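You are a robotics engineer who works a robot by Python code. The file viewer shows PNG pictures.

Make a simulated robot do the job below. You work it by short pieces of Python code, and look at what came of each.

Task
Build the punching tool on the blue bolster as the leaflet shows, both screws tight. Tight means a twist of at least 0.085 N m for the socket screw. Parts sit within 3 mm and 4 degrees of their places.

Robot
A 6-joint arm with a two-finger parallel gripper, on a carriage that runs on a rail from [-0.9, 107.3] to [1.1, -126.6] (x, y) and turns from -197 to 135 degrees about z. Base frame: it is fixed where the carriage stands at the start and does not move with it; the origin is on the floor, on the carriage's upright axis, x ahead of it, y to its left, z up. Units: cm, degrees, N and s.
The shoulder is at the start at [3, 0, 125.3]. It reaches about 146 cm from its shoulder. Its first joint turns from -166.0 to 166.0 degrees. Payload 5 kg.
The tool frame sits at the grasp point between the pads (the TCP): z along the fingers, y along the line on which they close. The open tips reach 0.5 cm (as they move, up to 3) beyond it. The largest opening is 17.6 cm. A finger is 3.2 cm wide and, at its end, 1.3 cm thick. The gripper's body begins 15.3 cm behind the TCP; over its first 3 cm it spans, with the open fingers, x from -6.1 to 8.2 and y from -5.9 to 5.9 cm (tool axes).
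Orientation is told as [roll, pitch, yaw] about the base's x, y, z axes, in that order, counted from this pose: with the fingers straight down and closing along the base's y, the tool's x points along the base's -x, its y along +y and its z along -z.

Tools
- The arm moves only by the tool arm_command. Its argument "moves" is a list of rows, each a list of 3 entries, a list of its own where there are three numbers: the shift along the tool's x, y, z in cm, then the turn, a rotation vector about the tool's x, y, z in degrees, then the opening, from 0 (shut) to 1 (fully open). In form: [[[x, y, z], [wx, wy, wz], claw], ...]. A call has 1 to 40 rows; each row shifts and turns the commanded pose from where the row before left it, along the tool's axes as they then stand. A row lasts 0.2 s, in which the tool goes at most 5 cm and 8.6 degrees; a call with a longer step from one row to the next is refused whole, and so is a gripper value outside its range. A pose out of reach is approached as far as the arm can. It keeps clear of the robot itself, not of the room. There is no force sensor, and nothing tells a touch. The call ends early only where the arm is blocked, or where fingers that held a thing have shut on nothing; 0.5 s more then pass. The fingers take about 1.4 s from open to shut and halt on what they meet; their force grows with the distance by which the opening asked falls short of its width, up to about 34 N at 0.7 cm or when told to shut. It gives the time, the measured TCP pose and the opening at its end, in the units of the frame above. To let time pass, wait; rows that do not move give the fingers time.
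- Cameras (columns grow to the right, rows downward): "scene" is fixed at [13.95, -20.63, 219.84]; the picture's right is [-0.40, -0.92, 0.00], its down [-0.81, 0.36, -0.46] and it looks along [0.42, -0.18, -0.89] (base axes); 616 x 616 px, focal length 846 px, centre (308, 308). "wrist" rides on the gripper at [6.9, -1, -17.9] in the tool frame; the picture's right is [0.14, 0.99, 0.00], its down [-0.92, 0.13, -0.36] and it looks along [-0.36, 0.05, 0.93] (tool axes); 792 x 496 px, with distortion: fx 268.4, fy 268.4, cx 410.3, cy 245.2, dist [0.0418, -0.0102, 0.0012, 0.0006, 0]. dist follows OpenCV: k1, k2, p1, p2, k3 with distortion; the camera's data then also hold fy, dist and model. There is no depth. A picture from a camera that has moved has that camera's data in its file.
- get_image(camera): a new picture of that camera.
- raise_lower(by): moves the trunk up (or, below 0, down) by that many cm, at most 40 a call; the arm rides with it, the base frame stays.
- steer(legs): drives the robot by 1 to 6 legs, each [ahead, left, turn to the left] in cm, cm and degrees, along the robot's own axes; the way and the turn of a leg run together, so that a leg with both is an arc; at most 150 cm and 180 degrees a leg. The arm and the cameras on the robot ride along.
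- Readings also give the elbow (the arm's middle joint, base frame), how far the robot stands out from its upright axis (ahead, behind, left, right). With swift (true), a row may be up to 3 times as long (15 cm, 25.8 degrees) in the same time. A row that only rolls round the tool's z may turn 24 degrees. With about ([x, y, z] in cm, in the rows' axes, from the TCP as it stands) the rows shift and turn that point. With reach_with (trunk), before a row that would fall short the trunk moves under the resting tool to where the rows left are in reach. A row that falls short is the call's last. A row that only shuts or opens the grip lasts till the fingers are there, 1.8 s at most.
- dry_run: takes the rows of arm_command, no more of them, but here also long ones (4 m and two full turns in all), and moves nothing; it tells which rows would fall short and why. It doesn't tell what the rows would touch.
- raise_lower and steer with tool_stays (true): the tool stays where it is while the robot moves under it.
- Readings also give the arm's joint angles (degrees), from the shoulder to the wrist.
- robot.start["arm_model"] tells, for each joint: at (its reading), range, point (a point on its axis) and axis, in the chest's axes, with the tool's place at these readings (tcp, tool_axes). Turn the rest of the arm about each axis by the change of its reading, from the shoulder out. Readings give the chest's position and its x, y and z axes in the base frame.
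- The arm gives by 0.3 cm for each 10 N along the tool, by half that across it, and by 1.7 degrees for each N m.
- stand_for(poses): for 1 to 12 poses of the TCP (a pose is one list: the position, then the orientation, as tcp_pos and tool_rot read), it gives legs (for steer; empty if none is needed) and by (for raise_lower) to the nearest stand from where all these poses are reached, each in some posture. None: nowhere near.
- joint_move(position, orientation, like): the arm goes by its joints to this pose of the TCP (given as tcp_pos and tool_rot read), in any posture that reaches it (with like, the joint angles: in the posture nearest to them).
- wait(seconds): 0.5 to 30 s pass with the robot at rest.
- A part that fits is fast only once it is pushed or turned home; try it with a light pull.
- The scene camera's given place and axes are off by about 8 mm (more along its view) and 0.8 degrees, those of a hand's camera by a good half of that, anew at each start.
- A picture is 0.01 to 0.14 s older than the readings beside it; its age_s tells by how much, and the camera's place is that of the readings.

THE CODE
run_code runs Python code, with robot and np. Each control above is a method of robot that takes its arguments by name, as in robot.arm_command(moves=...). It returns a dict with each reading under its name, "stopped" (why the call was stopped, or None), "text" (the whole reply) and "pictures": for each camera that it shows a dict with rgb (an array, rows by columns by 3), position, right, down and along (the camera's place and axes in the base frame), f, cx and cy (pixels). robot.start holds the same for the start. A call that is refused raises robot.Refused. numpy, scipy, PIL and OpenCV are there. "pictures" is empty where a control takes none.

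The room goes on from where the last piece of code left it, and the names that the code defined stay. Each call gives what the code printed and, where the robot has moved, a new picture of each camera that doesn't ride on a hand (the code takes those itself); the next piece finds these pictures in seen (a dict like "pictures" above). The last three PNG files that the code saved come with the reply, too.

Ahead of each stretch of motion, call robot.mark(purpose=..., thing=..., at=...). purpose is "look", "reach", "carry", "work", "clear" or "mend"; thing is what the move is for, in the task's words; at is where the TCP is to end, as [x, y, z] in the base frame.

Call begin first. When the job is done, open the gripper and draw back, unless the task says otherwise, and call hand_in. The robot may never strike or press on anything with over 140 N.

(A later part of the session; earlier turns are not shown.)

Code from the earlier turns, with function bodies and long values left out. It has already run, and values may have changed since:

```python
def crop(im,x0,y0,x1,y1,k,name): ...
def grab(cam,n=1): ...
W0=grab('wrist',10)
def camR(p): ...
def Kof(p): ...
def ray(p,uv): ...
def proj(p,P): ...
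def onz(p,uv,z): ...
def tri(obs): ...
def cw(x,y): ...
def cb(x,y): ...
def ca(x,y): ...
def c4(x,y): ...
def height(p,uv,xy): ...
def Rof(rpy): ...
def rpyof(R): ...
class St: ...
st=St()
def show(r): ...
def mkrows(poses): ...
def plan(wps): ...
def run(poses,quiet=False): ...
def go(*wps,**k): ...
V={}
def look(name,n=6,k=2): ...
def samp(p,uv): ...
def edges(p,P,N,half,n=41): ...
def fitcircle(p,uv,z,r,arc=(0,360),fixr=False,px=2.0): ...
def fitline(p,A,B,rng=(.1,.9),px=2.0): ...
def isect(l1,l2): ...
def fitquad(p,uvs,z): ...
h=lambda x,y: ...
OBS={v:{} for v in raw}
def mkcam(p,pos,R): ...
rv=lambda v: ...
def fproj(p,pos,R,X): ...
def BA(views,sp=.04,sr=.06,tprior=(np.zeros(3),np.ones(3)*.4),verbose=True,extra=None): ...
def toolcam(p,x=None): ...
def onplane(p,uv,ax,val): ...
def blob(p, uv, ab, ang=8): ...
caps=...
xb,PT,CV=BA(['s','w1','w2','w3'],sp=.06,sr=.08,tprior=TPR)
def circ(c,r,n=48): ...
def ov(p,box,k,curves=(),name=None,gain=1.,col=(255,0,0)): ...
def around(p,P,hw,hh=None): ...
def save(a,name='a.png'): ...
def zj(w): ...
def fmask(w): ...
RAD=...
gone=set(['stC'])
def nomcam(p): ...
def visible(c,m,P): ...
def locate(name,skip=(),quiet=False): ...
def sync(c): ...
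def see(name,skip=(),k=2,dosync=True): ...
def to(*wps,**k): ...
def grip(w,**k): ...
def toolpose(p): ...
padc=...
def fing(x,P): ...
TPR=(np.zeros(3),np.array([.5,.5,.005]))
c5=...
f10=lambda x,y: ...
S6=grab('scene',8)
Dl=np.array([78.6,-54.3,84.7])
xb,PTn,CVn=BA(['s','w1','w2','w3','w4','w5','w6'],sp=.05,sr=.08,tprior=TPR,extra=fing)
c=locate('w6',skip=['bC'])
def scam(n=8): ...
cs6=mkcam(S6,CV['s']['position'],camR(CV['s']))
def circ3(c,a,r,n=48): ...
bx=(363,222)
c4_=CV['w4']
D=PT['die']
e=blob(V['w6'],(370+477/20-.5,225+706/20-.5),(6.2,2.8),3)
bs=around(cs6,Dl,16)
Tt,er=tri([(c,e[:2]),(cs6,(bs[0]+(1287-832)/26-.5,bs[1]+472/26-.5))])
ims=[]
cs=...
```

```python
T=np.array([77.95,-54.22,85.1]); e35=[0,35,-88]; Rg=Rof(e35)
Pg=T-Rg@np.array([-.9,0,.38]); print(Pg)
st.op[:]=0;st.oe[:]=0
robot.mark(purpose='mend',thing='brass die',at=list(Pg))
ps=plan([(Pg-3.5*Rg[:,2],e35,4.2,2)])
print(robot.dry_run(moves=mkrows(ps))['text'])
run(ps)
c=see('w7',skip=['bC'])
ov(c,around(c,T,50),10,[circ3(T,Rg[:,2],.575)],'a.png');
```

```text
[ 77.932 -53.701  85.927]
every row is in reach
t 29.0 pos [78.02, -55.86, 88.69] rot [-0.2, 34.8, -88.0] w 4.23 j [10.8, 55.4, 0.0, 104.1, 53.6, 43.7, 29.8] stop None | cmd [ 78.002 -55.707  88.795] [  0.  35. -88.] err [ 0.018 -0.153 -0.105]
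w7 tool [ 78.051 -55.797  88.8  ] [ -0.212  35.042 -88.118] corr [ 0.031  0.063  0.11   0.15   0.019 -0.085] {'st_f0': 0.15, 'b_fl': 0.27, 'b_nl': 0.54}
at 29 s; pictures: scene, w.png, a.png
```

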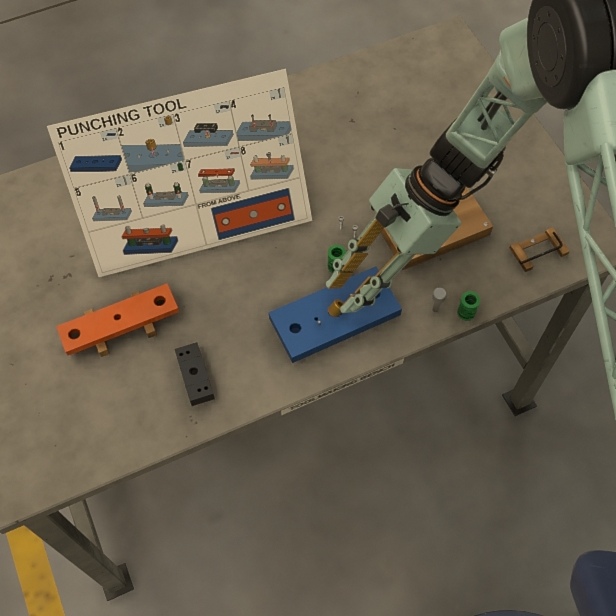

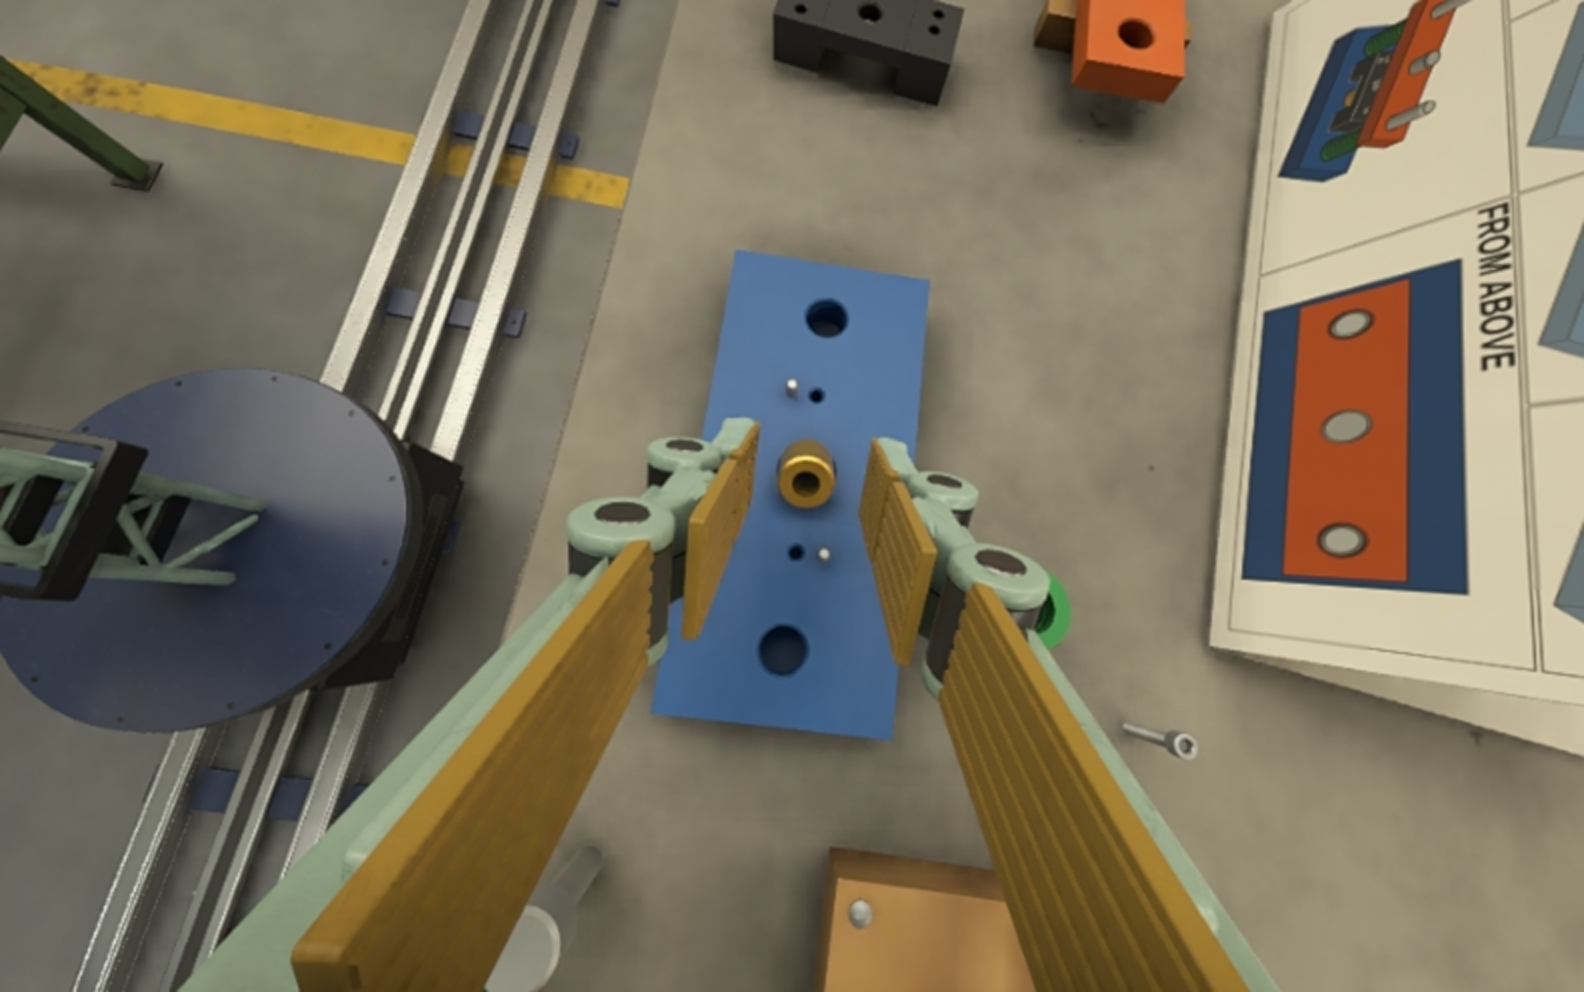

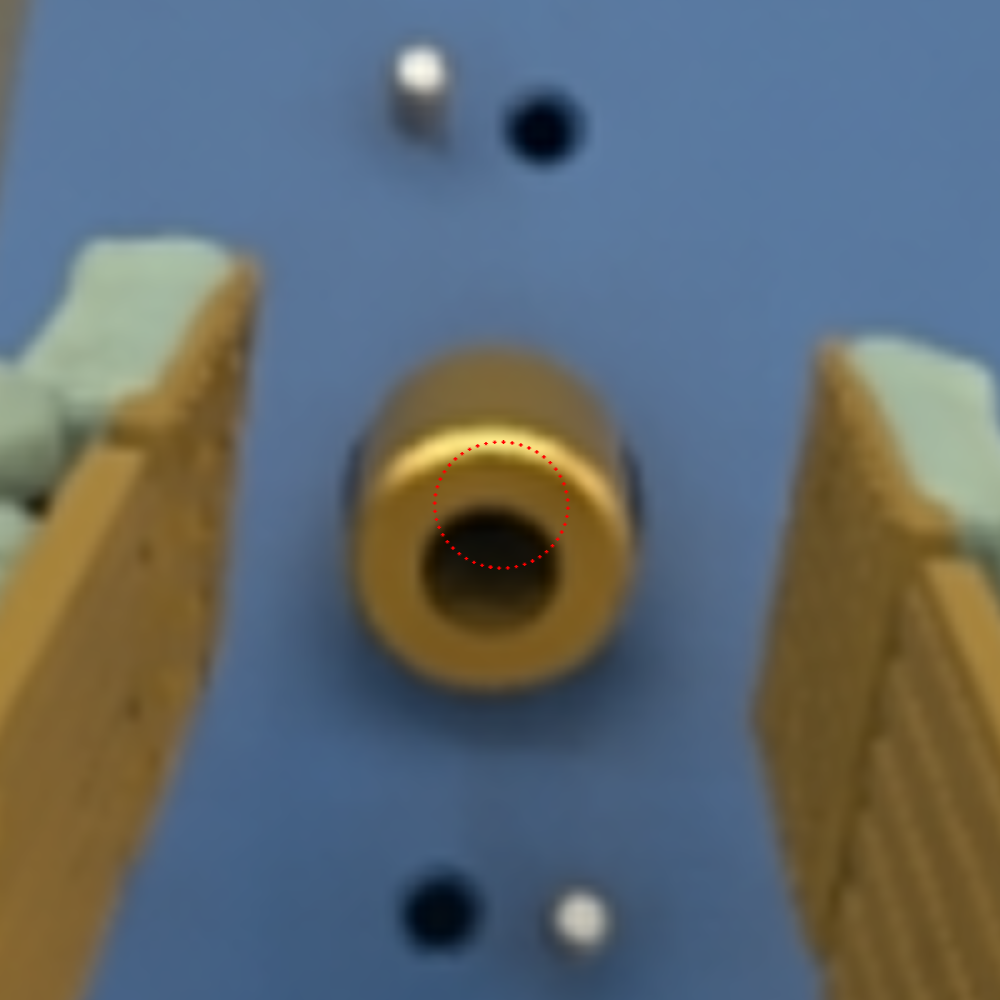

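```python
ob={}
for k,uv in {'bL':h(827,318),'bR':h(783,650),'tL':h(816,395),'tR':h(796,552),'st_f0':h(934,29),'st_f1':h(938,14),'orR':h(1135,33)}.items():
    u,rr,e,cc=fitcircle(c,uv,PT[k][2],RAD[k]); ob[k]=u; print(k,u-uv,rr,e,cc-PT[k])
for k,u in zip(['b_fl','b_fr','b_nr','b_nl'],fitquad(c,[h(930,280),h(891,740),h(652,712),h(736,250)],83.5)): ob[k]=u
OBS['w7']=ob
OBS['w7']['dieT']=blob(V['w7'],h(805,483),(6.8,6.2),5)[:2]; OBS['w6']['dieT']=np.array([393.328,259.873])
TPR=(np.zeros(3),np.array([.5,.5,2]))
xb,PTn,CVn=BA(['s','w1','w2','w3','w4','w5','w6','w7'],sp=.05,sr=.08,tprior=TPR,extra=fing)
PT.update(PTn);CV.update(CVn)
tc=toolcam(W0)
for uv,y in padc: print(onplane(tc,uv,1,y))
for q in caps['o']+caps['3']+c5: print(onplane(tc,q[:2],0,1.65))
```

```text
bL [-0.368  0.24 ] 1.0236414366555244 0.09840610275520037 [ 0.015 -0.563  0.   ]
bR [-0.236 -0.103] 1.0064083345740547 0.1522840723233797 [-0.012 -0.547  0.   ]
tL [-0.147  0.552] 0.3064072856295828 0.13986296131276219 [-0.011 -0.59   0.   ]
tR [-0.278  0.18 ] 0.30145250431565734 0.0580704670248416 [-0.005 -0.563  0.   ]
st_f0 [-0.125  0.28 ] 0.3005533174083594 0.0291377620254854 [ 0.036 -0.631  0.   ]
st_f1 [ 0.04  -0.054] 0.2946642528104265 0.04808791865586484 [ 0.059 -0.636  0.   ]
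orR [0.074 0.563] 1.0063843453756127 0.0996072588899638 [-0.029 -0.689  0.   ]
cost 58.64454658225702 hand [-0.11   0.374  1.021 -0.224  0.139 -0.413] sd [0.039 0.02  0.109 0.049 0.069 0.034] scene [ 0.791 -0.707 -1.686  0.426 -0.34  -0.277]
s rms 0.09 
w1 rms 0.14 [ 0.006  0.005  0.055  0.038 -0.048  0.017]
w2 rms 0.1 [-0.055  0.07  -0.036 -0.042  0.08  -0.061]
w3 rms 0.17 [ 0.086 -0.011 -0.016 -0.01   0.017  0.002]
w4 rms 0.04 [-0.056 -0.012  0.02  -0.006 -0.036 -0.004]
w5 rms 0.05 [-0.026 -0.057 -0.038 -0.019 -0.005  0.043]
w6 rms 0.08 [ 0.01  -0.001  0.011 -0.013 -0.017  0.014]
w7 rms 0.25 [ 0.033  0.008  0.008  0.008 -0.016  0.007]
bC [ 77.887 -53.209  82.324]
bL [ 77.614 -45.221  82.35 ]
bR [ 78.149 -61.216  82.362]
b_fl [ 82.511 -42.046  82.464]
b_fr [ 83.254 -64.05   82.461]
b_nl [ 72.507 -42.385  82.485]
b_nr [ 73.251 -64.402  82.439]
die [ 86.464 -35.929  82.388]
dieT [ 77.928 -54.241  84.022]
orC [ 92.122 -16.834  83.536]
orL [92.054 -8.815 83.543]
orR [ 92.192 -24.828  83.522]
spr1 [ 87.581 -57.973  84.977]
spr2 [ 68.829 -75.591  84.989]
stC [ 77.134 -25.669  82.449]
st_f0 [ 80.926 -26.005  82.556]
st_f1 [ 81.029 -24.813  82.559]
st_n0 [ 73.342 -25.349  82.565]
st_n1 [ 73.245 -26.546  82.563]
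tL [ 77.755 -49.414  82.359]
tR [ 78.01  -57.019  82.357]
wh1 [ 84.627 -74.935  82.907]
wh2 [ 84.682 -80.936  82.9  ]
wh3 [ 91.195 -84.855  82.919]
[ 1.654 -8.795  0.312]
[-1.558 -8.795  0.288]
[1.647 8.795 0.253]
[-1.547  8.795  0.281]
[  1.65  -10.712  -4.005]
[ 1.65  10.711 -4.013]
[  1.65  -10.822  -9.07 ]
[ 1.65  10.836 -9.072]
[ 1.65  -4.083 -1.432]
[ 1.65   4.073 -1.442]
[ 1.65  -4.193 -6.538]
[ 1.65   4.201 -6.522]
[ 1.65  -2.662 -1.592]
[ 1.65   2.649 -1.593]
[ 1.65  -2.778 -6.677]
[ 1.65   2.774 -6.687]
at 29 s; pictures: none, as the robot has not moved
```

```python
ZT=80.05;ZB=82.46
hw=np.array([.825,2.22,8.795]);zz=np.array([-1.73,-1.57,-4.12])
A_=np.linalg.solve(np.c_[2*hw,2*zz,np.ones(3)],hw**2+zz**2); L_=np.sqrt(A_[2]+A_[0]**2+A_[1]**2); print(A_,L_)
def zj(w): return A_[1]+np.sqrt(L_**2-(w/2-A_[0])**2)
def tipz(w): return zj(w)+4.4
print([(w,round(tipz(w),2)) for w in(0,1,2,2.5,3.6,5,7)])
o7=OBS['w7'];c=locate('w7',skip=['bC']);OBS['w7']=o7; sync(c); st.oe[:]=0; st.op*=.5
T=PT['dieT']; Pg=T-Rg@np.array([-1.0,0,1.47]); print(Pg)
to((Pg-.8*Rg[:,2],e35,3.6,1.4),(Pg,e35,None,.8))
c=see('w8',skip=['bC'],k=0); print(c['tR'].T@(T-c['tp']))
grip(2.15)
c2=see('w9',skip=['bC'],k=0)
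save(np.hstack([ov(q,(355,195,455,295),8) for q in(c,c2)]))
```

```text
[  2.538 -10.502 -36.851] 8.937814732361208
[(0, np.float64(2.47)), (1, np.float64(2.6)), (2, np.float64(2.7)), (2.5, np.float64(2.74)), (3.6, np.float64(2.81)), (5, np.float64(2.84)), (7, np.float64(2.78))]
w7 tool [ 78.054 -55.85   88.685] [ -0.195  34.925 -88.017] corr [ 0.034  0.01  -0.005  0.034  0.001  0.006] {'bL': 0.13, 'bR': 0.02, 'tL': 0.17, 'tR': 0.02, 'st_f0': 0.07, 'st_f1': 0.11, 'orR': 0.01, 'b_fl': 0.09, 'b_nl': 0.07}
[ 77.928 -54.265  85.8  ]
t 29.9 pos [77.95, -54.22, 85.86] rot [-0.3, 35.0, -88.1] w 3.65 j [9.7, 57.6, 0.0, 104.0, 56.3, 42.3, 27.6] stop None | cmd [ 77.902 -54.193  85.854] [  0.  35. -88.] err [ 0.048 -0.027  0.006]
w8 tool [ 77.914 -54.254  85.814] [ -0.304  35.019 -88.083] corr [-0.036 -0.034 -0.046 -0.026  0.025 -0.006] {'bL': 0.12, 'bR': 0.04, 'tL': 0.05, 'tR': 0.14, 'b_fl': 0.09, 'b_nl': 0.07}
[-1.018  0.022  1.475]
t 30.6 pos [77.97, -54.22, 85.87] rot [-0.2, 35.0, -88.1] w 2.47 j [9.7, 57.6, 0.0, 104.1, 56.4, 42.3, 27.6] stop None | cmd [ 77.902 -54.193  85.854] [  0.  35. -88.] err [ 0.068 -0.027  0.016]
w9 tool [ 77.924 -54.255  85.829] [ -0.228  35.001 -88.072] corr [-0.046 -0.035 -0.041 -0.037  0.027  0.007] {'bL': 0.08, 'bR': 0.05, 'tL': 0.09, 'tR': 0.04, 'b_fl': 0.11, 'b_nl': 0.07}
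at 31 s; pictures: scene, a.png
```

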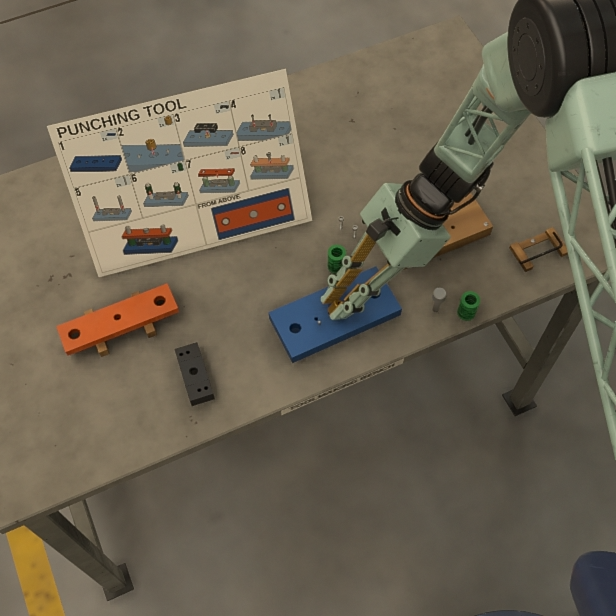

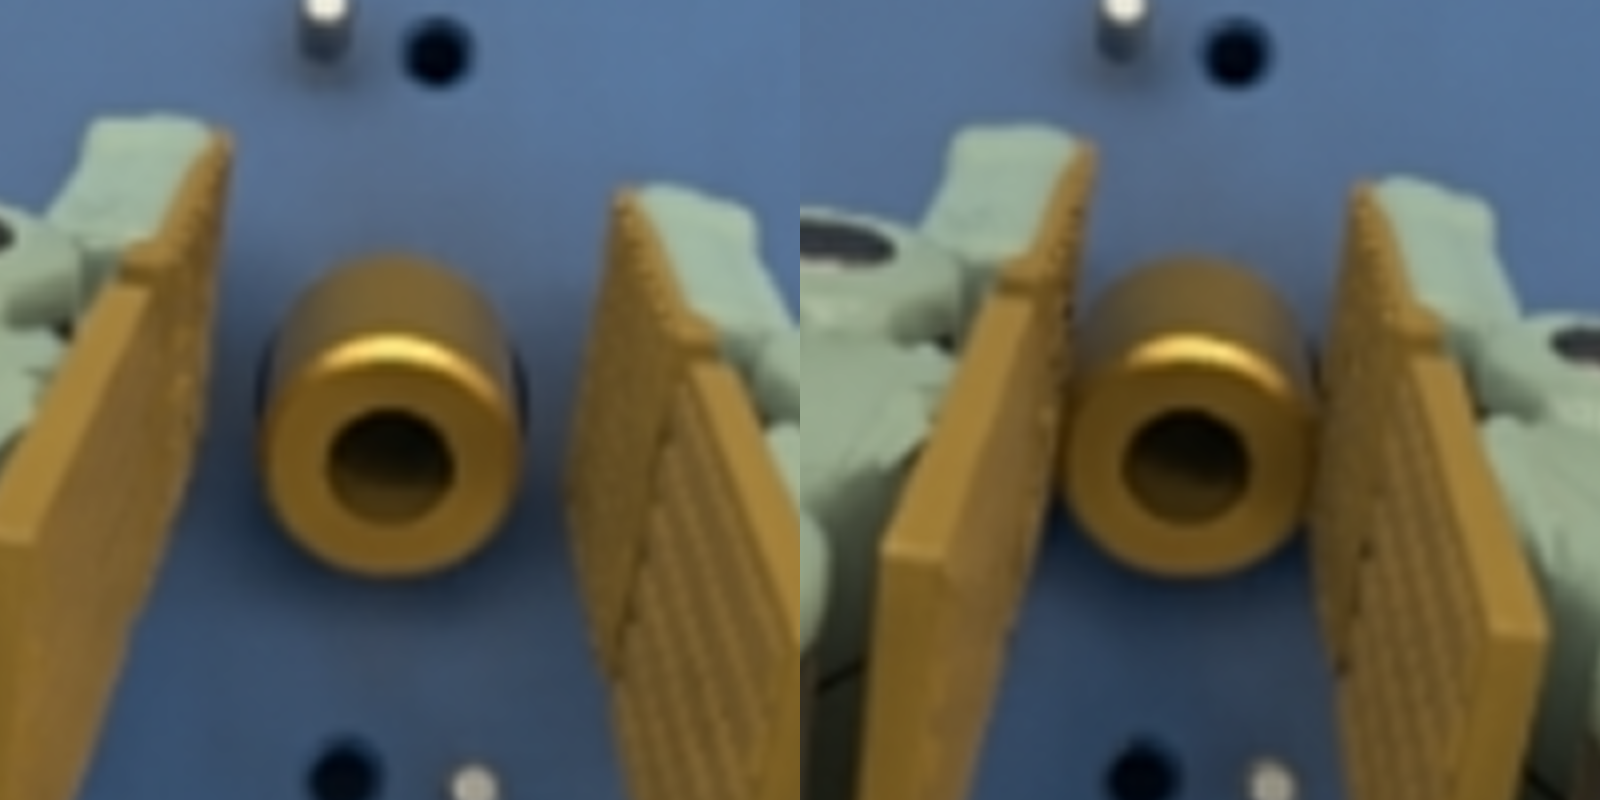

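```python
def via(pt,wps,w=None):
    # wps: (place of the tool point pt, rpy, rows)
    out=[];e=st.e-st.oe;P=st.p-st.op+Rof(e)@pt
    for Q,e2,n in wps:
        Q=np.array(Q,float);e2=np.array([0,0,e2],float) if np.isscalar(e2) else np.array(e2,float)
        for i in range(1,n+1):
            ee=e+(e2-e)*i/n; out.append((P+(Q-P)*i/n-Rof(ee)@pt+st.op,ee+st.oe,st.w if w is None else w))
        P,e=Q,e2
    return out
st.oe[:]=0; B=PT['bC']
pt=np.array([-1.02,0,3.87])
robot.mark(purpose='mend',thing='brass die',at=[77.9,-52.2,86.6])
run(via(pt,[([77.89,-52.95,82.6],[0,33,-88],2),([B[0],B[1],82.75],[0,0,-88],8)]))
c=see('w10',skip=['bC'],k=0)
def intool(c): return toolcam(c)
tc=intool(c); u,rr,e,cc=fitcircle(tc,proj(tc,[-1.02,0,1.47])[0],1.47,.58); print(rr,e,cc, fitcircle(tc,u,1.47,1.12))
print('bottom',c['tp']+c['tR']@(cc+[0,0,2.4]),B)
save(np.hstack([ov(tc,(375,215,435,275),13,[circ(cc+[0,0,2.27],1.25)]),ov(CV['w4'],(375,205,435,265),13)]))
s_=scam(); ov(s_,around(s_,B+[0,0,2],30),14,[],'b.png',1.3);
```

```text
t 33.1 pos [77.8, -52.26, 86.76] rot [0.2, -0.1, -87.8] w 2.47 j [-6.4, 51.4, 0.0, 107.5, -0.4, 20.8, 94.5] stop None | cmd [ 77.83  -52.127  86.645] [  0.   0. -88.] err [-0.03  -0.133  0.115]
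w10 tool [ 77.8   -52.169  86.713] [  0.201  -0.048 -87.836] corr [-0.     0.091 -0.047  0.012  0.002 -0.027] {'bR': 0.09, 'tL': 0.43, 'tR': 0.12, 'wh1': 0.04, 'wh2': 0.09, 'b_fl': 0.09, 'b_nl': 0.23}
0.586255203514815 0.09038326141712734 [-1.017 -0.002  1.47 ] (array([402.886, 252.898]), np.float64(1.116721797674165), np.float64(0.11793322311787746), array([-1.01 ,  0.001,  1.47 ]))
bottom [ 77.85  -53.188  82.844] [ 77.887 -53.209  82.324]
at 33 s; pictures: scene, a.png, b.png
```

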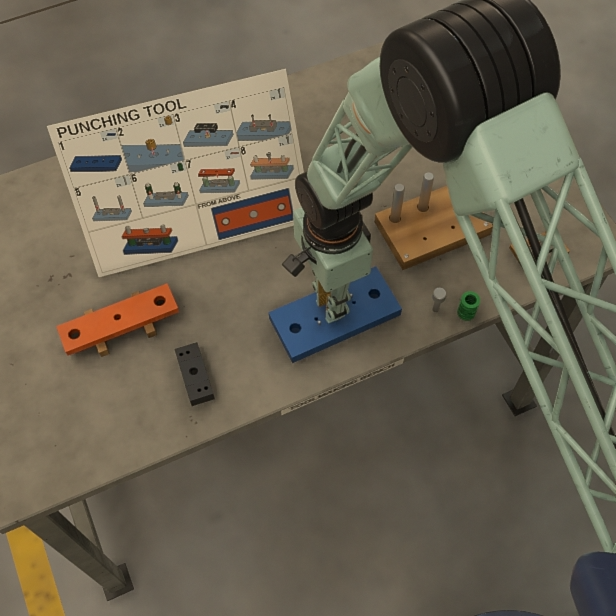

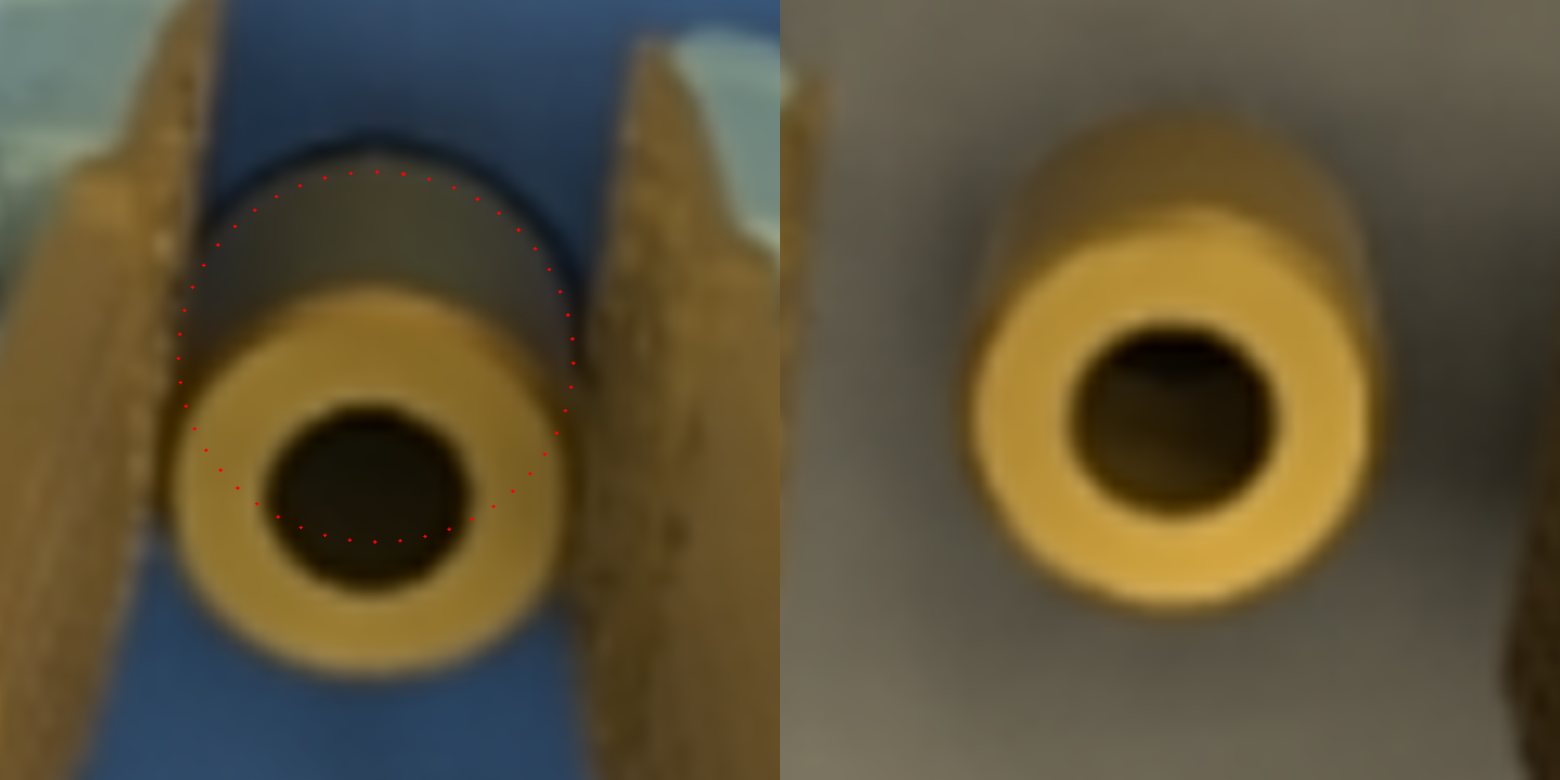

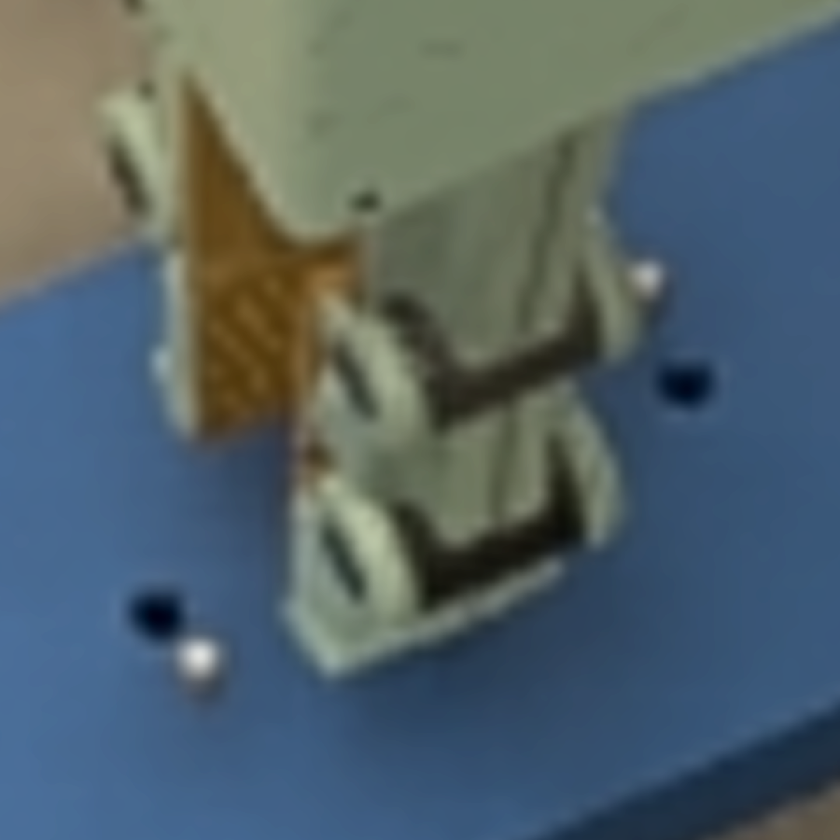

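```python
st.oe[:]=0; pt=np.array([-.93,0,3.9])
robot.mark(purpose='work',thing='brass die',at=[77.9,-52.2,85.3])
run(via(pt,[([B[0],B[1],82.55],[0,-1.8,-88],2),([B[0],B[1],81.42],[0,-1.8,-88],4)]))
c=see('w11',skip=['bC'],k=0,dosync=False)
tc=intool(c); u,rr,e,cc=fitcircle(tc,proj(tc,[-1.02,0,1.47])[0],1.47,.58); print(rr,e,cc)
print('top',c['tp']+c['tR']@cc,B)
ov(tc,(355,195,455,295),9,[],'a.png',1.3);
```

```text
t 34.5 pos [77.85, -52.25, 85.44] rot [0.0, -1.9, -87.9] w 2.47 j [-7.2, 52.6, 0.0, 107.0, -5.2, 20.6, 99.8] stop None | cmd [ 77.881 -52.116  85.221] [  0.   -1.8 -88. ] err [-0.031 -0.134  0.219]
w11 tool [ 77.894 -52.167  85.448] [  0.025  -1.822 -87.829] corr [0.044 0.083 0.008 0.019 0.002 0.079] {'bL': 0.18, 'bR': 0.16, 'tL': 0.52, 'tR': 0.14, 'wh1': 0.03, 'wh2': 0.08, 'b_fl': 0.06, 'b_nl': 0.07}
0.5869315582397848 0.08975864950466254 [-1.015 -0.002  1.47 ]
top [ 77.933 -53.227  84.011] [ 77.887 -53.209  82.324]
at 35 s; pictures: scene, a.png
```

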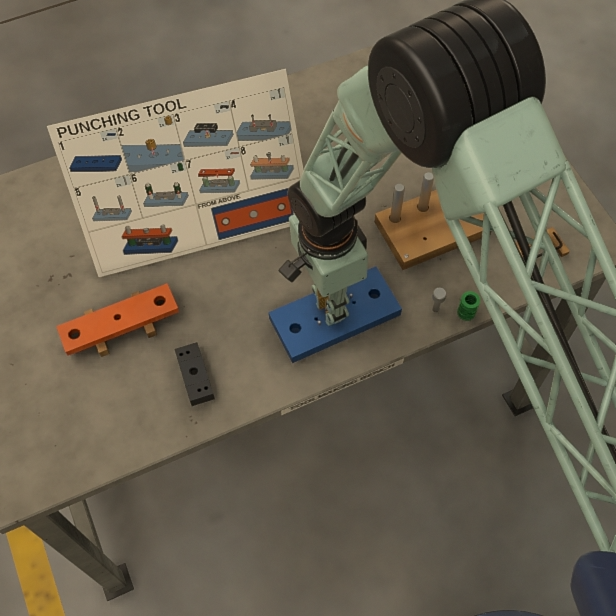

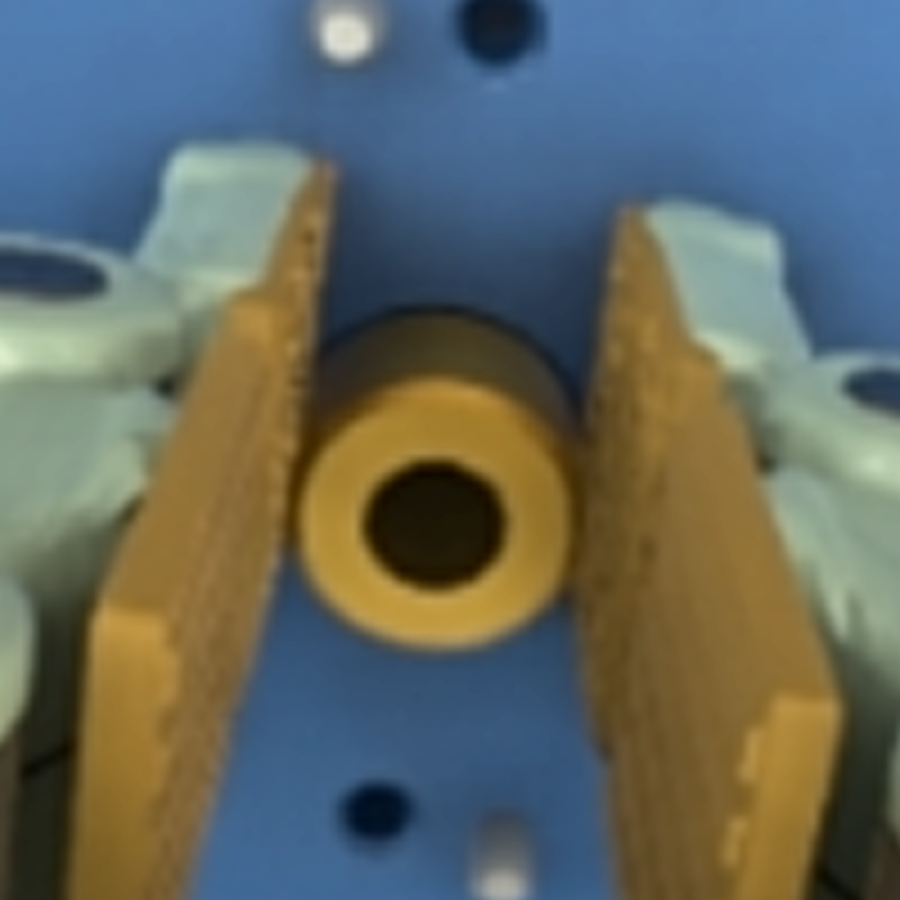

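```python
robot.mark(purpose='clear',thing='brass die',at=[77.9,-52.2,85.4])
grip(3.6)
c=see('w12',skip=['bC'],k=0,dosync=False)
u,rr,e,cc=fitcircle(c,proj(c,[B[0],B[1],83.8])[0],83.8,.58); print(rr,e,cc,height(c,u,B))
ov(c,(355,195,455,295),9,[],'a.png',1.3);
```

```text
t 35.3 pos [77.9, -52.24, 85.47] rot [0.1, -1.9, -87.9] w 3.59 j [-7.2, 52.6, 0.0, 106.9, -5.0, 20.7, 99.7] stop None | cmd [ 77.881 -52.116  85.221] [  0.   -1.8 -88. ] err [ 0.019 -0.124  0.249]
w12 tool [ 77.946 -52.162  85.466] [  0.065  -1.744 -87.903] corr [ 0.046  0.078 -0.004  0.063  0.026  0.034] {'bL': 0.1, 'bR': 0.06, 'tR': 0.16, 'wh1': 0.03, 'wh2': 0.03, 'b_fl': 0.09, 'b_nl': 0.11}
0.5907330289195938 0.061889470259338 [ 77.867 -53.152  83.8  ] [ 77.874 -53.21   83.67 ]
at 35 s; pictures: scene, a.png
```

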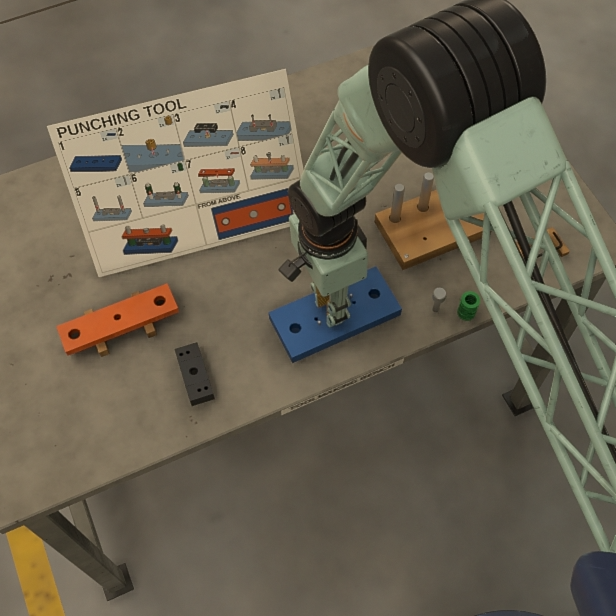

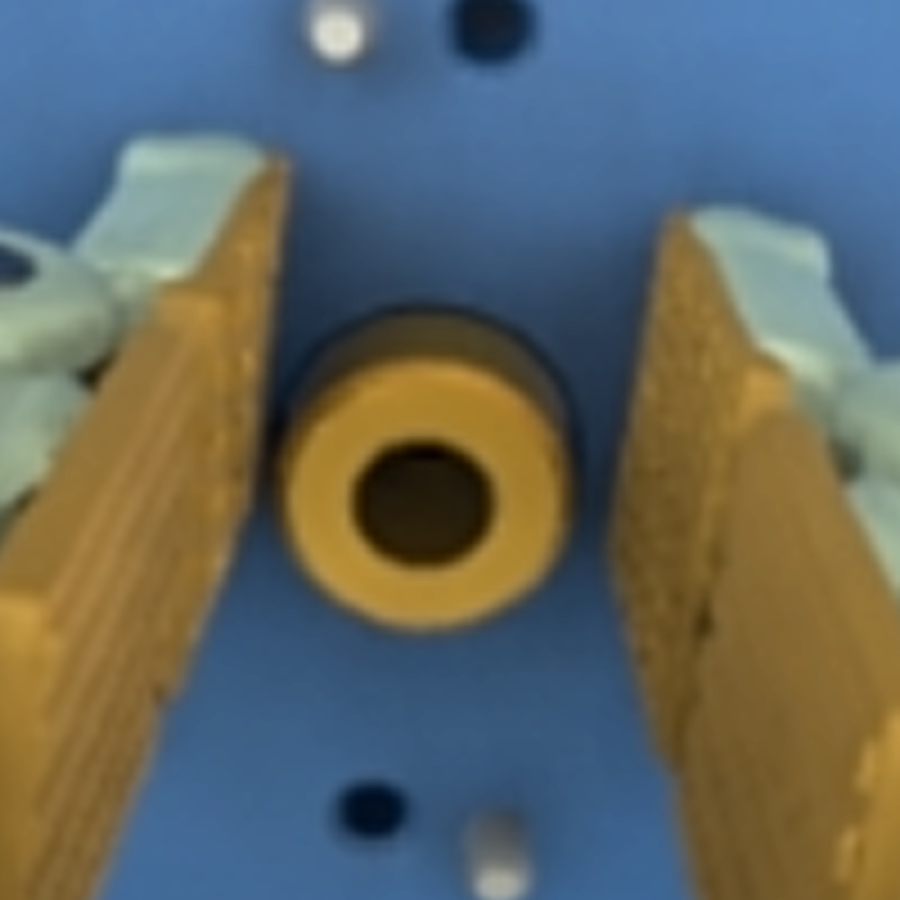

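```python
OBS['w3'].update(dict(zip(['s_a','s_b','s_c','s_d'],fitquad(CV['w3'],[h(1098,135),h(1197,161),h(1089,414),h(1005,394)],82.6))))
OBS['w4'].update(dict(zip(['s_a','s_b','s_c','s_d'],fitquad(CV['w4'],[h(1197,17),h(1334,58),h(1160,414),h(1047,388)],82.6))))
OBS['s'].update(dict(zip(['s_a','s_b','s_c','s_d'],fitquad(CV['s'],[ca(1041,742),ca(902,788),ca(808,477),ca(942,434)],82.6))))
for k in['s_a','s_b','s_c','s_d']:
    PT[k],e=tri([(CV[v],OBS[v][k]) for v in('s','w3','w4')]); print(k,PT[k],e)
Sc=np.mean([PT[k] for k in('st_f0','st_f1','st_n0','st_n1')],0); d=PT['st_f0']-PT['st_n0']; ys=np.degrees(np.arctan2(d[1],d[0])); print(Sc,ys,np.linalg.norm(PT['s_a']-PT['s_b']),np.linalg.norm(PT['s_c']-PT['s_b']))
st.op[:]=0;st.oe[:]=0
robot.mark(purpose='reach',thing='black stripper',at=[Sc[0],Sc[1],83.3])
to(([77.9,-52,88],-88,None,2.5),([77.8,-49,89.5],-80,6,3.5),([Sc[0],Sc[1]-1,88.5],ys-2,6,3.5),([Sc[0],Sc[1],86.3],ys,6,1.5))
c=see('w13',skip=['bC']); print(c['tR'].T@(Sc-c['tp']))
```

```text
s_a [ 71.766 -27.37   82.658] [array([-0.4, -0.1]), array([-0.4, -0.2]), array([-0.4, -0.7])]
s_b [ 72.122 -23.133  82.587] [array([-0., -0.]), array([-0., -0.]), array([0., 0.])]
s_c [ 82.474 -24.06   82.614] [array([-0., -0.]), array([-0.,  0.]), array([ 0. , -0.1])]
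s_d [ 82.19  -28.213  82.52 ] [array([-0.3, -0.2]), array([ 0. , -0.5]), array([-0.4, -0. ])]
[ 77.136 -25.678  82.561] -4.938649670232991 4.25263041875903 10.393194890989452
t 38.5 pos [77.2, -25.64, 86.04] rot [-0.2, 0.0, -4.6] w 5.98 j [-25.4, 54.9, 0.0, 97.4, -0.4, 27.8, 30.2] stop None | cmd [ 77.136 -25.678  86.3  ] [ 0.     0.    -4.939] err [ 0.064  0.038 -0.26 ]
w13 tool [ 77.193 -25.569  86.157] [-0.19   0.067 -4.565] corr [-0.007  0.071  0.117  0.039 -0.044  0.099] {'bL': 0.1, 'tL': 0.03, 'st_f0': 0.16, 'st_f1': 0.04, 'st_n0': 0.28, 'st_n1': 0.13, 'orR': 0.17, 'b_fl': 0.07, 'b_nl': 0.12}
[ 0.044 -0.102  3.597]
at 38 s; pictures: scene, w.png
```

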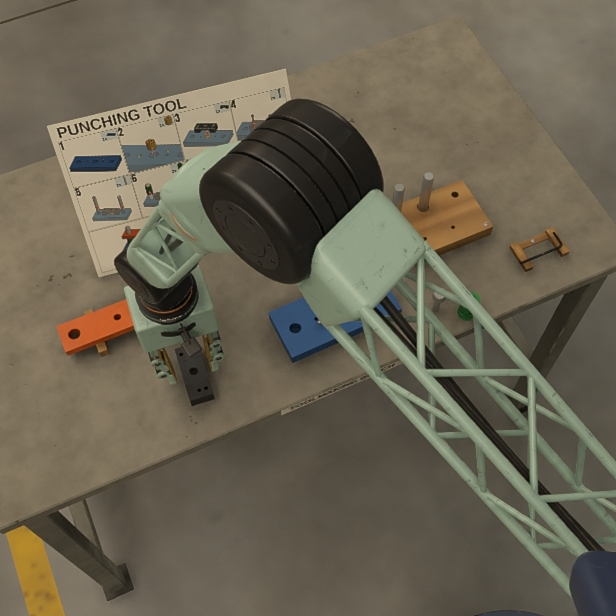

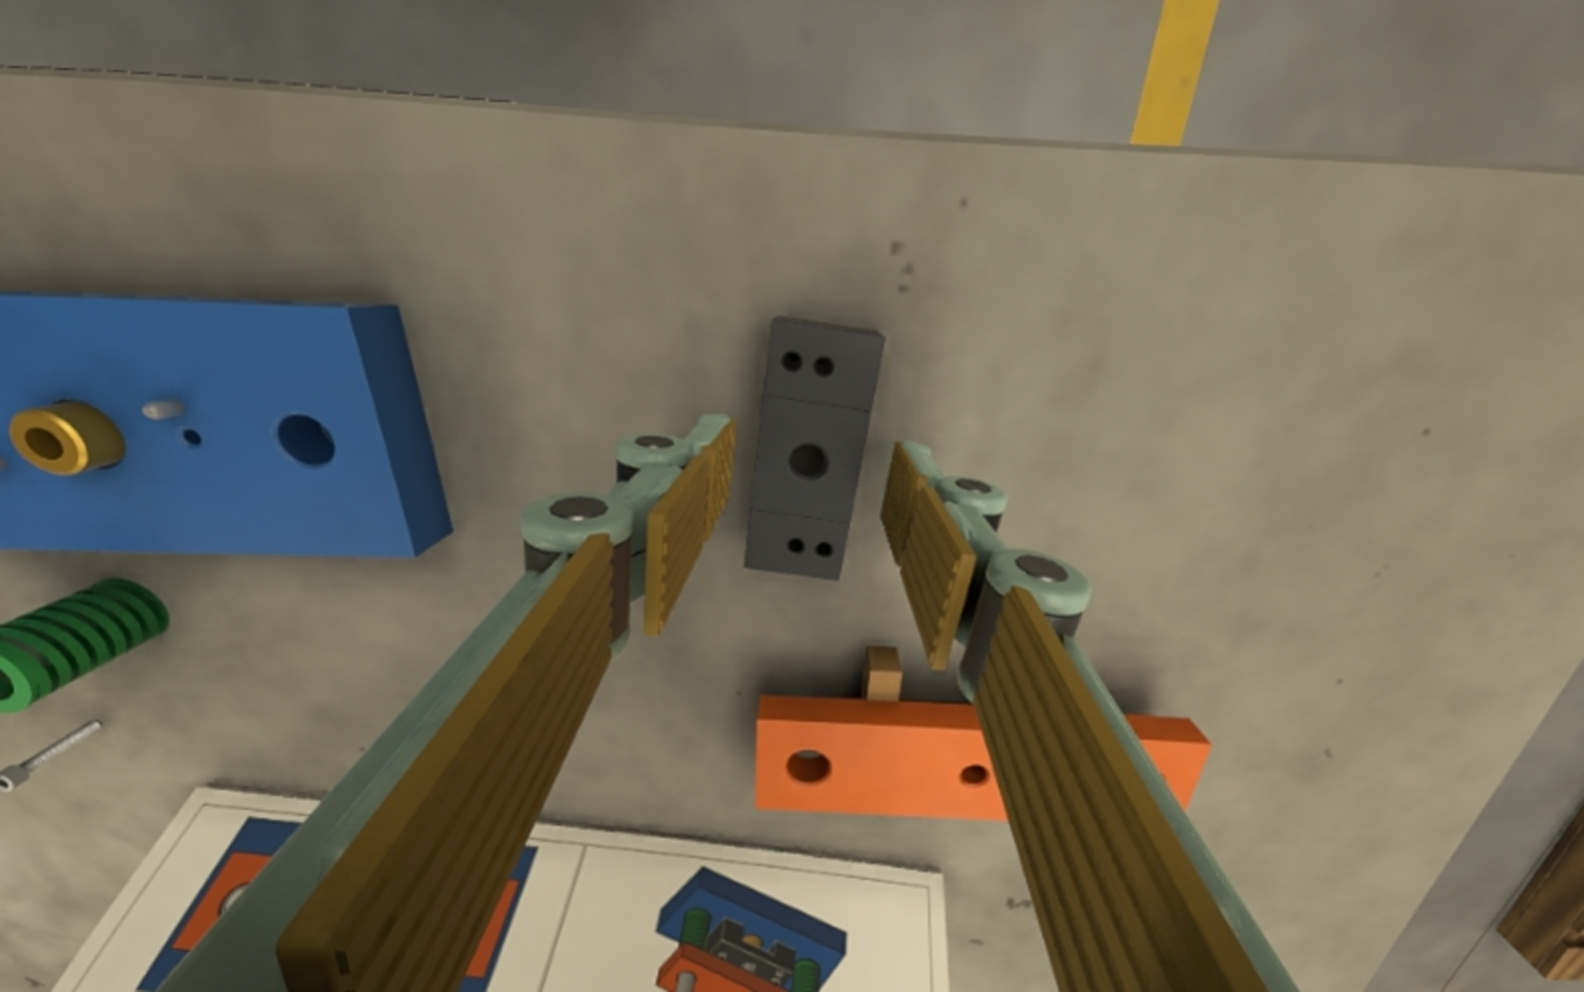

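```python
st.op*=.6; st.oe[:]=0
to(([Sc[0],Sc[1],83.35],ys,6,1.5))
grip(3.4)
d=PT['bR']-PT['bL']; yb=np.degrees(np.arctan2(d[1],d[0])); B=np.mean([PT[k] for k in('bL','bR','tL','tR','bC')],0); print(yb,B)
gone|={'st_f0','st_f1','st_n0','st_n1'}
st.op[:]=0
robot.mark(purpose='carry',thing='black stripper',at=[B[0],B[1],85.8])
to(([Sc[0],Sc[1],84.5],ys,None,1.2),([Sc[0],Sc[1]-1,88],ys,None,2),([77.3,-31,90],ys-14,None,2.6),([B[0],B[1]+2,89.6],yb+3,None,2.6),([B[0],B[1],88.8],yb,None,1.2),([B[0],B[1],87.6],yb,None,.6))
c=see('w14',skip=['bC','tL','tR','bR'])
HS=np.array([[3.8,0,0],[3.8,-1.2,0],[-3.8,0,0],[-3.8,1.2,0]])
def strip_in_hand(c,z=.77):
    tc=intool(c); o=[]
    for q in HS:
        u,rr,e,cc=fitcircle(tc,proj(tc,q+[0,0,z])[0],z,.34); o.append(cc); print(round(rr,3),round(e,2),cc,c['tp']+c['tR']@(cc+[0,0,2.55]))
    return np.array(o)
o=strip_in_hand(c); print(PT['tL'],PT['tR'])
s_=scam(); ov(s_,around(s_,B+[0,0,2],50),10,[],'b.png',1.4);
```

```text
t 39.3 pos [77.13, -25.7, 83.35] rot [0.0, 0.0, -4.7] w 5.98 j [-25.3, 57.0, 0.0, 97.3, 0.0, 25.8, 29.9] stop None | cmd [ 77.101 -25.744  83.436] [ 0.     0.    -4.939] err [ 0.029  0.044 -0.086]
t 40.0 pos [77.16, -25.67, 83.34] rot [-0.1, 0.0, -4.7] w 4.15 j [-25.3, 57.0, 0.0, 97.2, -0.3, 25.8, 30.2] stop None | cmd [ 77.101 -25.744  83.436] [ 0.     0.    -4.939] err [ 0.059  0.074 -0.096]
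-88.08415375801425 [ 77.883 -53.216  82.35 ]
t 44.1 pos [77.84, -53.12, 87.67] rot [0.2, -0.4, -88.0] w 4.15 j [-5.8, 50.7, 0.0, 107.5, -1.1, 21.7, 94.7] stop None | cmd [ 77.883 -53.216  87.6  ] [  0.      0.    -88.084] err [-0.043  0.096  0.07 ]
w14 tool [ 77.85  -53.12   87.624] [  0.129  -0.332 -87.962] corr [ 0.01   0.    -0.046 -0.001  0.021  0.026] {'wh1': 0.04, 'wh2': 0.05, 'b_fl': 0.14, 'b_nl': 0.12}
0.377 0.19 [3.819 0.01  0.77 ] [ 77.732 -49.322  84.282]
0.378 0.07 [ 3.837 -1.186  0.77 ] [ 76.536 -49.347  84.279]
0.338 0.06 [-3.82  -0.009  0.77 ] [ 77.985 -56.957  84.326]
0.328 0.09 [-3.822  1.186  0.77 ] [ 79.178 -56.915  84.329]
[ 77.755 -49.414  82.359] [ 78.01  -57.019  82.357]
at 44 s; pictures: scene, w.png, b.png
```

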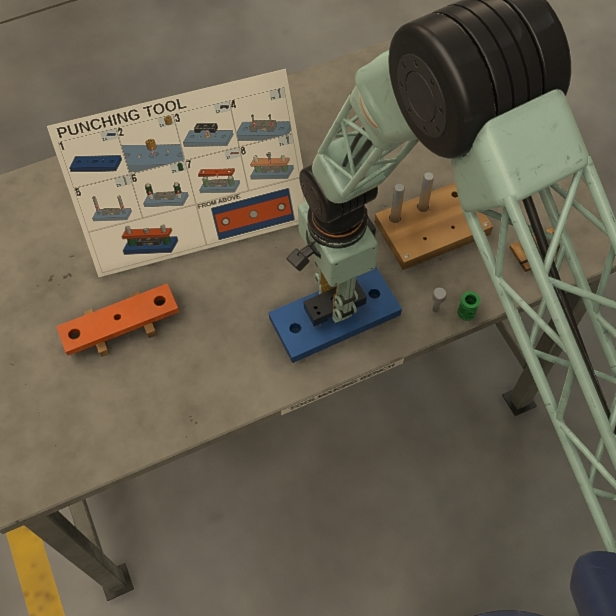

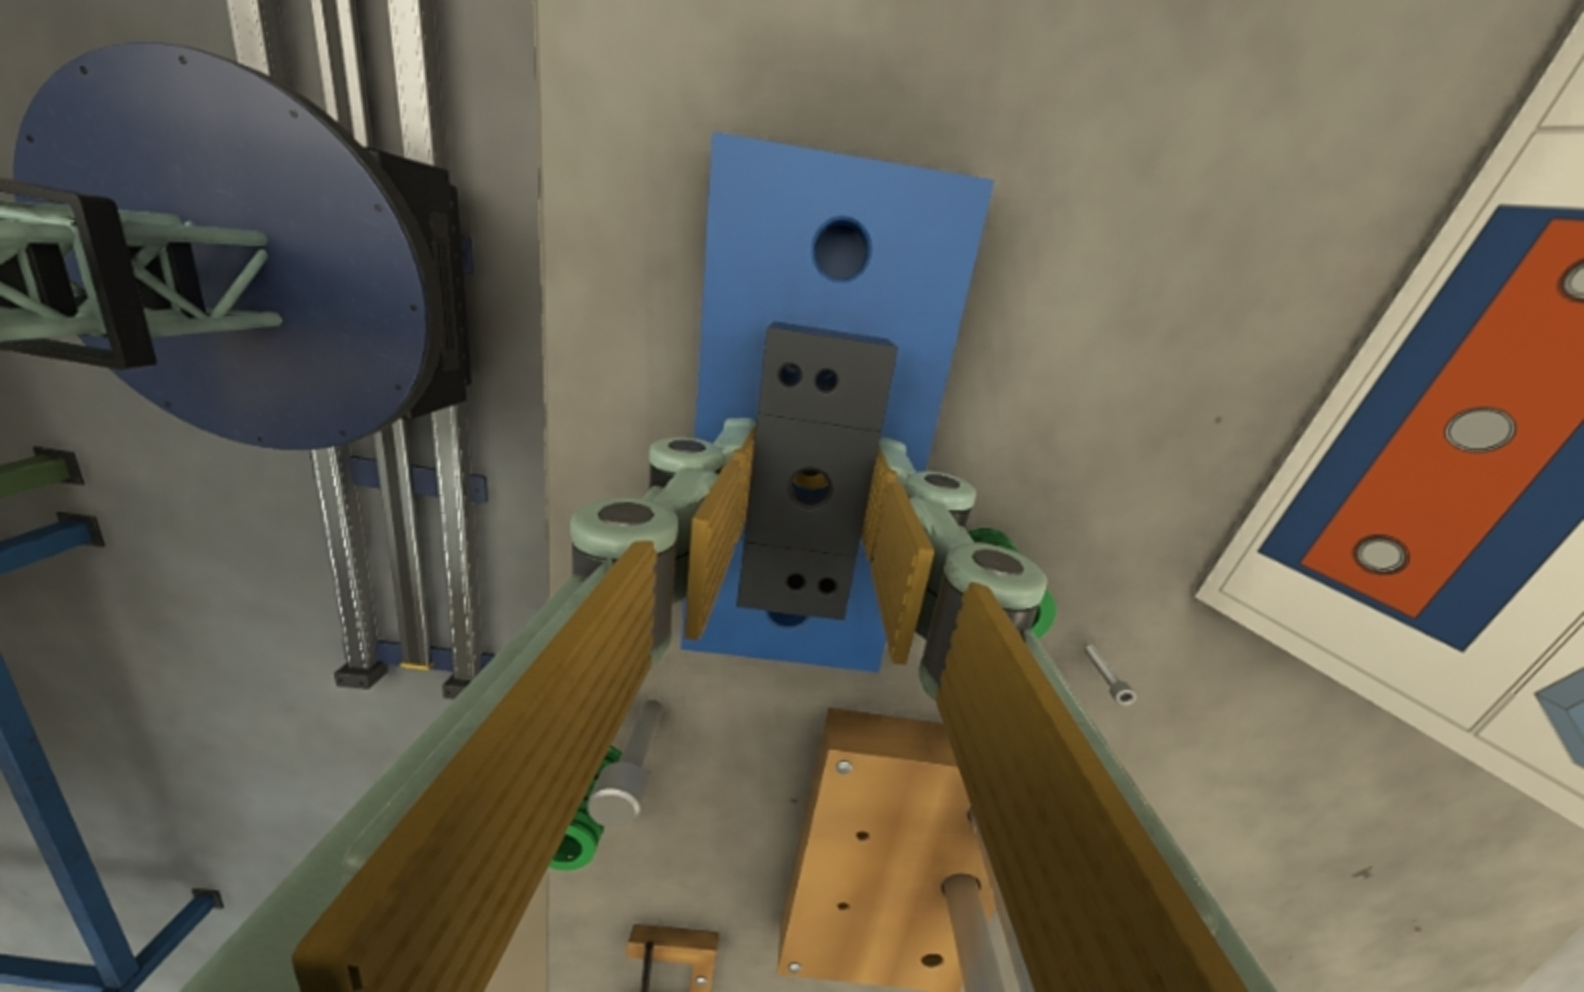

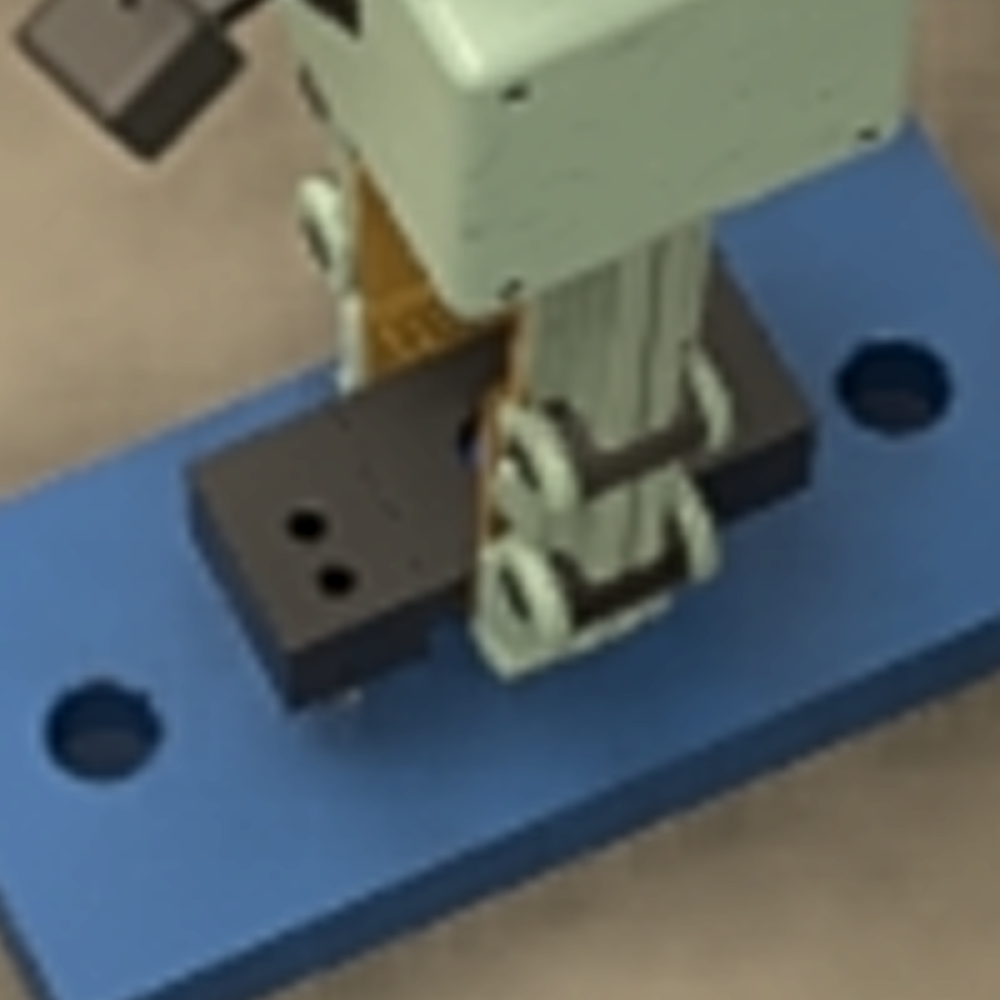

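```python
st.oe*=.5
to(([B[0],B[1],87.1],yb,None,.5),([B[0],B[1],85.65],yb,None,.3))
c=see('w15',skip=['bC','tL','tR','bR'],dosync=False,k=0)
o=strip_in_hand(c)
s_=scam(); ov(s_,around(s_,B+[0,0,2],50),10,[],'b.png',1.4);
```

```text
t 45.6 pos [77.97, -53.35, 86.63] rot [-0.3, 0.2, -88.0] w 4.15 j [-5.4, 51.7, 0.0, 106.9, 0.5, 21.6, 92.8] stop None | cmd [ 77.917 -53.312  85.626] [ -0.064   0.166 -88.145] err [ 0.053 -0.038  1.004]
w15 tool [ 78.013 -53.405  86.639] [ -0.294   0.192 -87.944] corr [ 0.043 -0.055  0.009 -0.002  0.008  0.019] {'wh1': 0.04, 'wh2': 0.06, 'b_fl': 0.11, 'b_nl': 0.07}
0.368 0.18 [3.814 0.012 0.77 ] [ 77.871 -49.582  83.332]
0.372 0.12 [ 3.841 -1.189  0.77 ] [ 76.67  -49.599  83.338]
0.34 0.07 [-3.825 -0.01   0.77 ] [ 78.123 -57.217  83.306]
0.331 0.11 [-3.83   1.187  0.77 ] [ 79.32  -57.179  83.3  ]
at 46 s; pictures: scene, b.png
```

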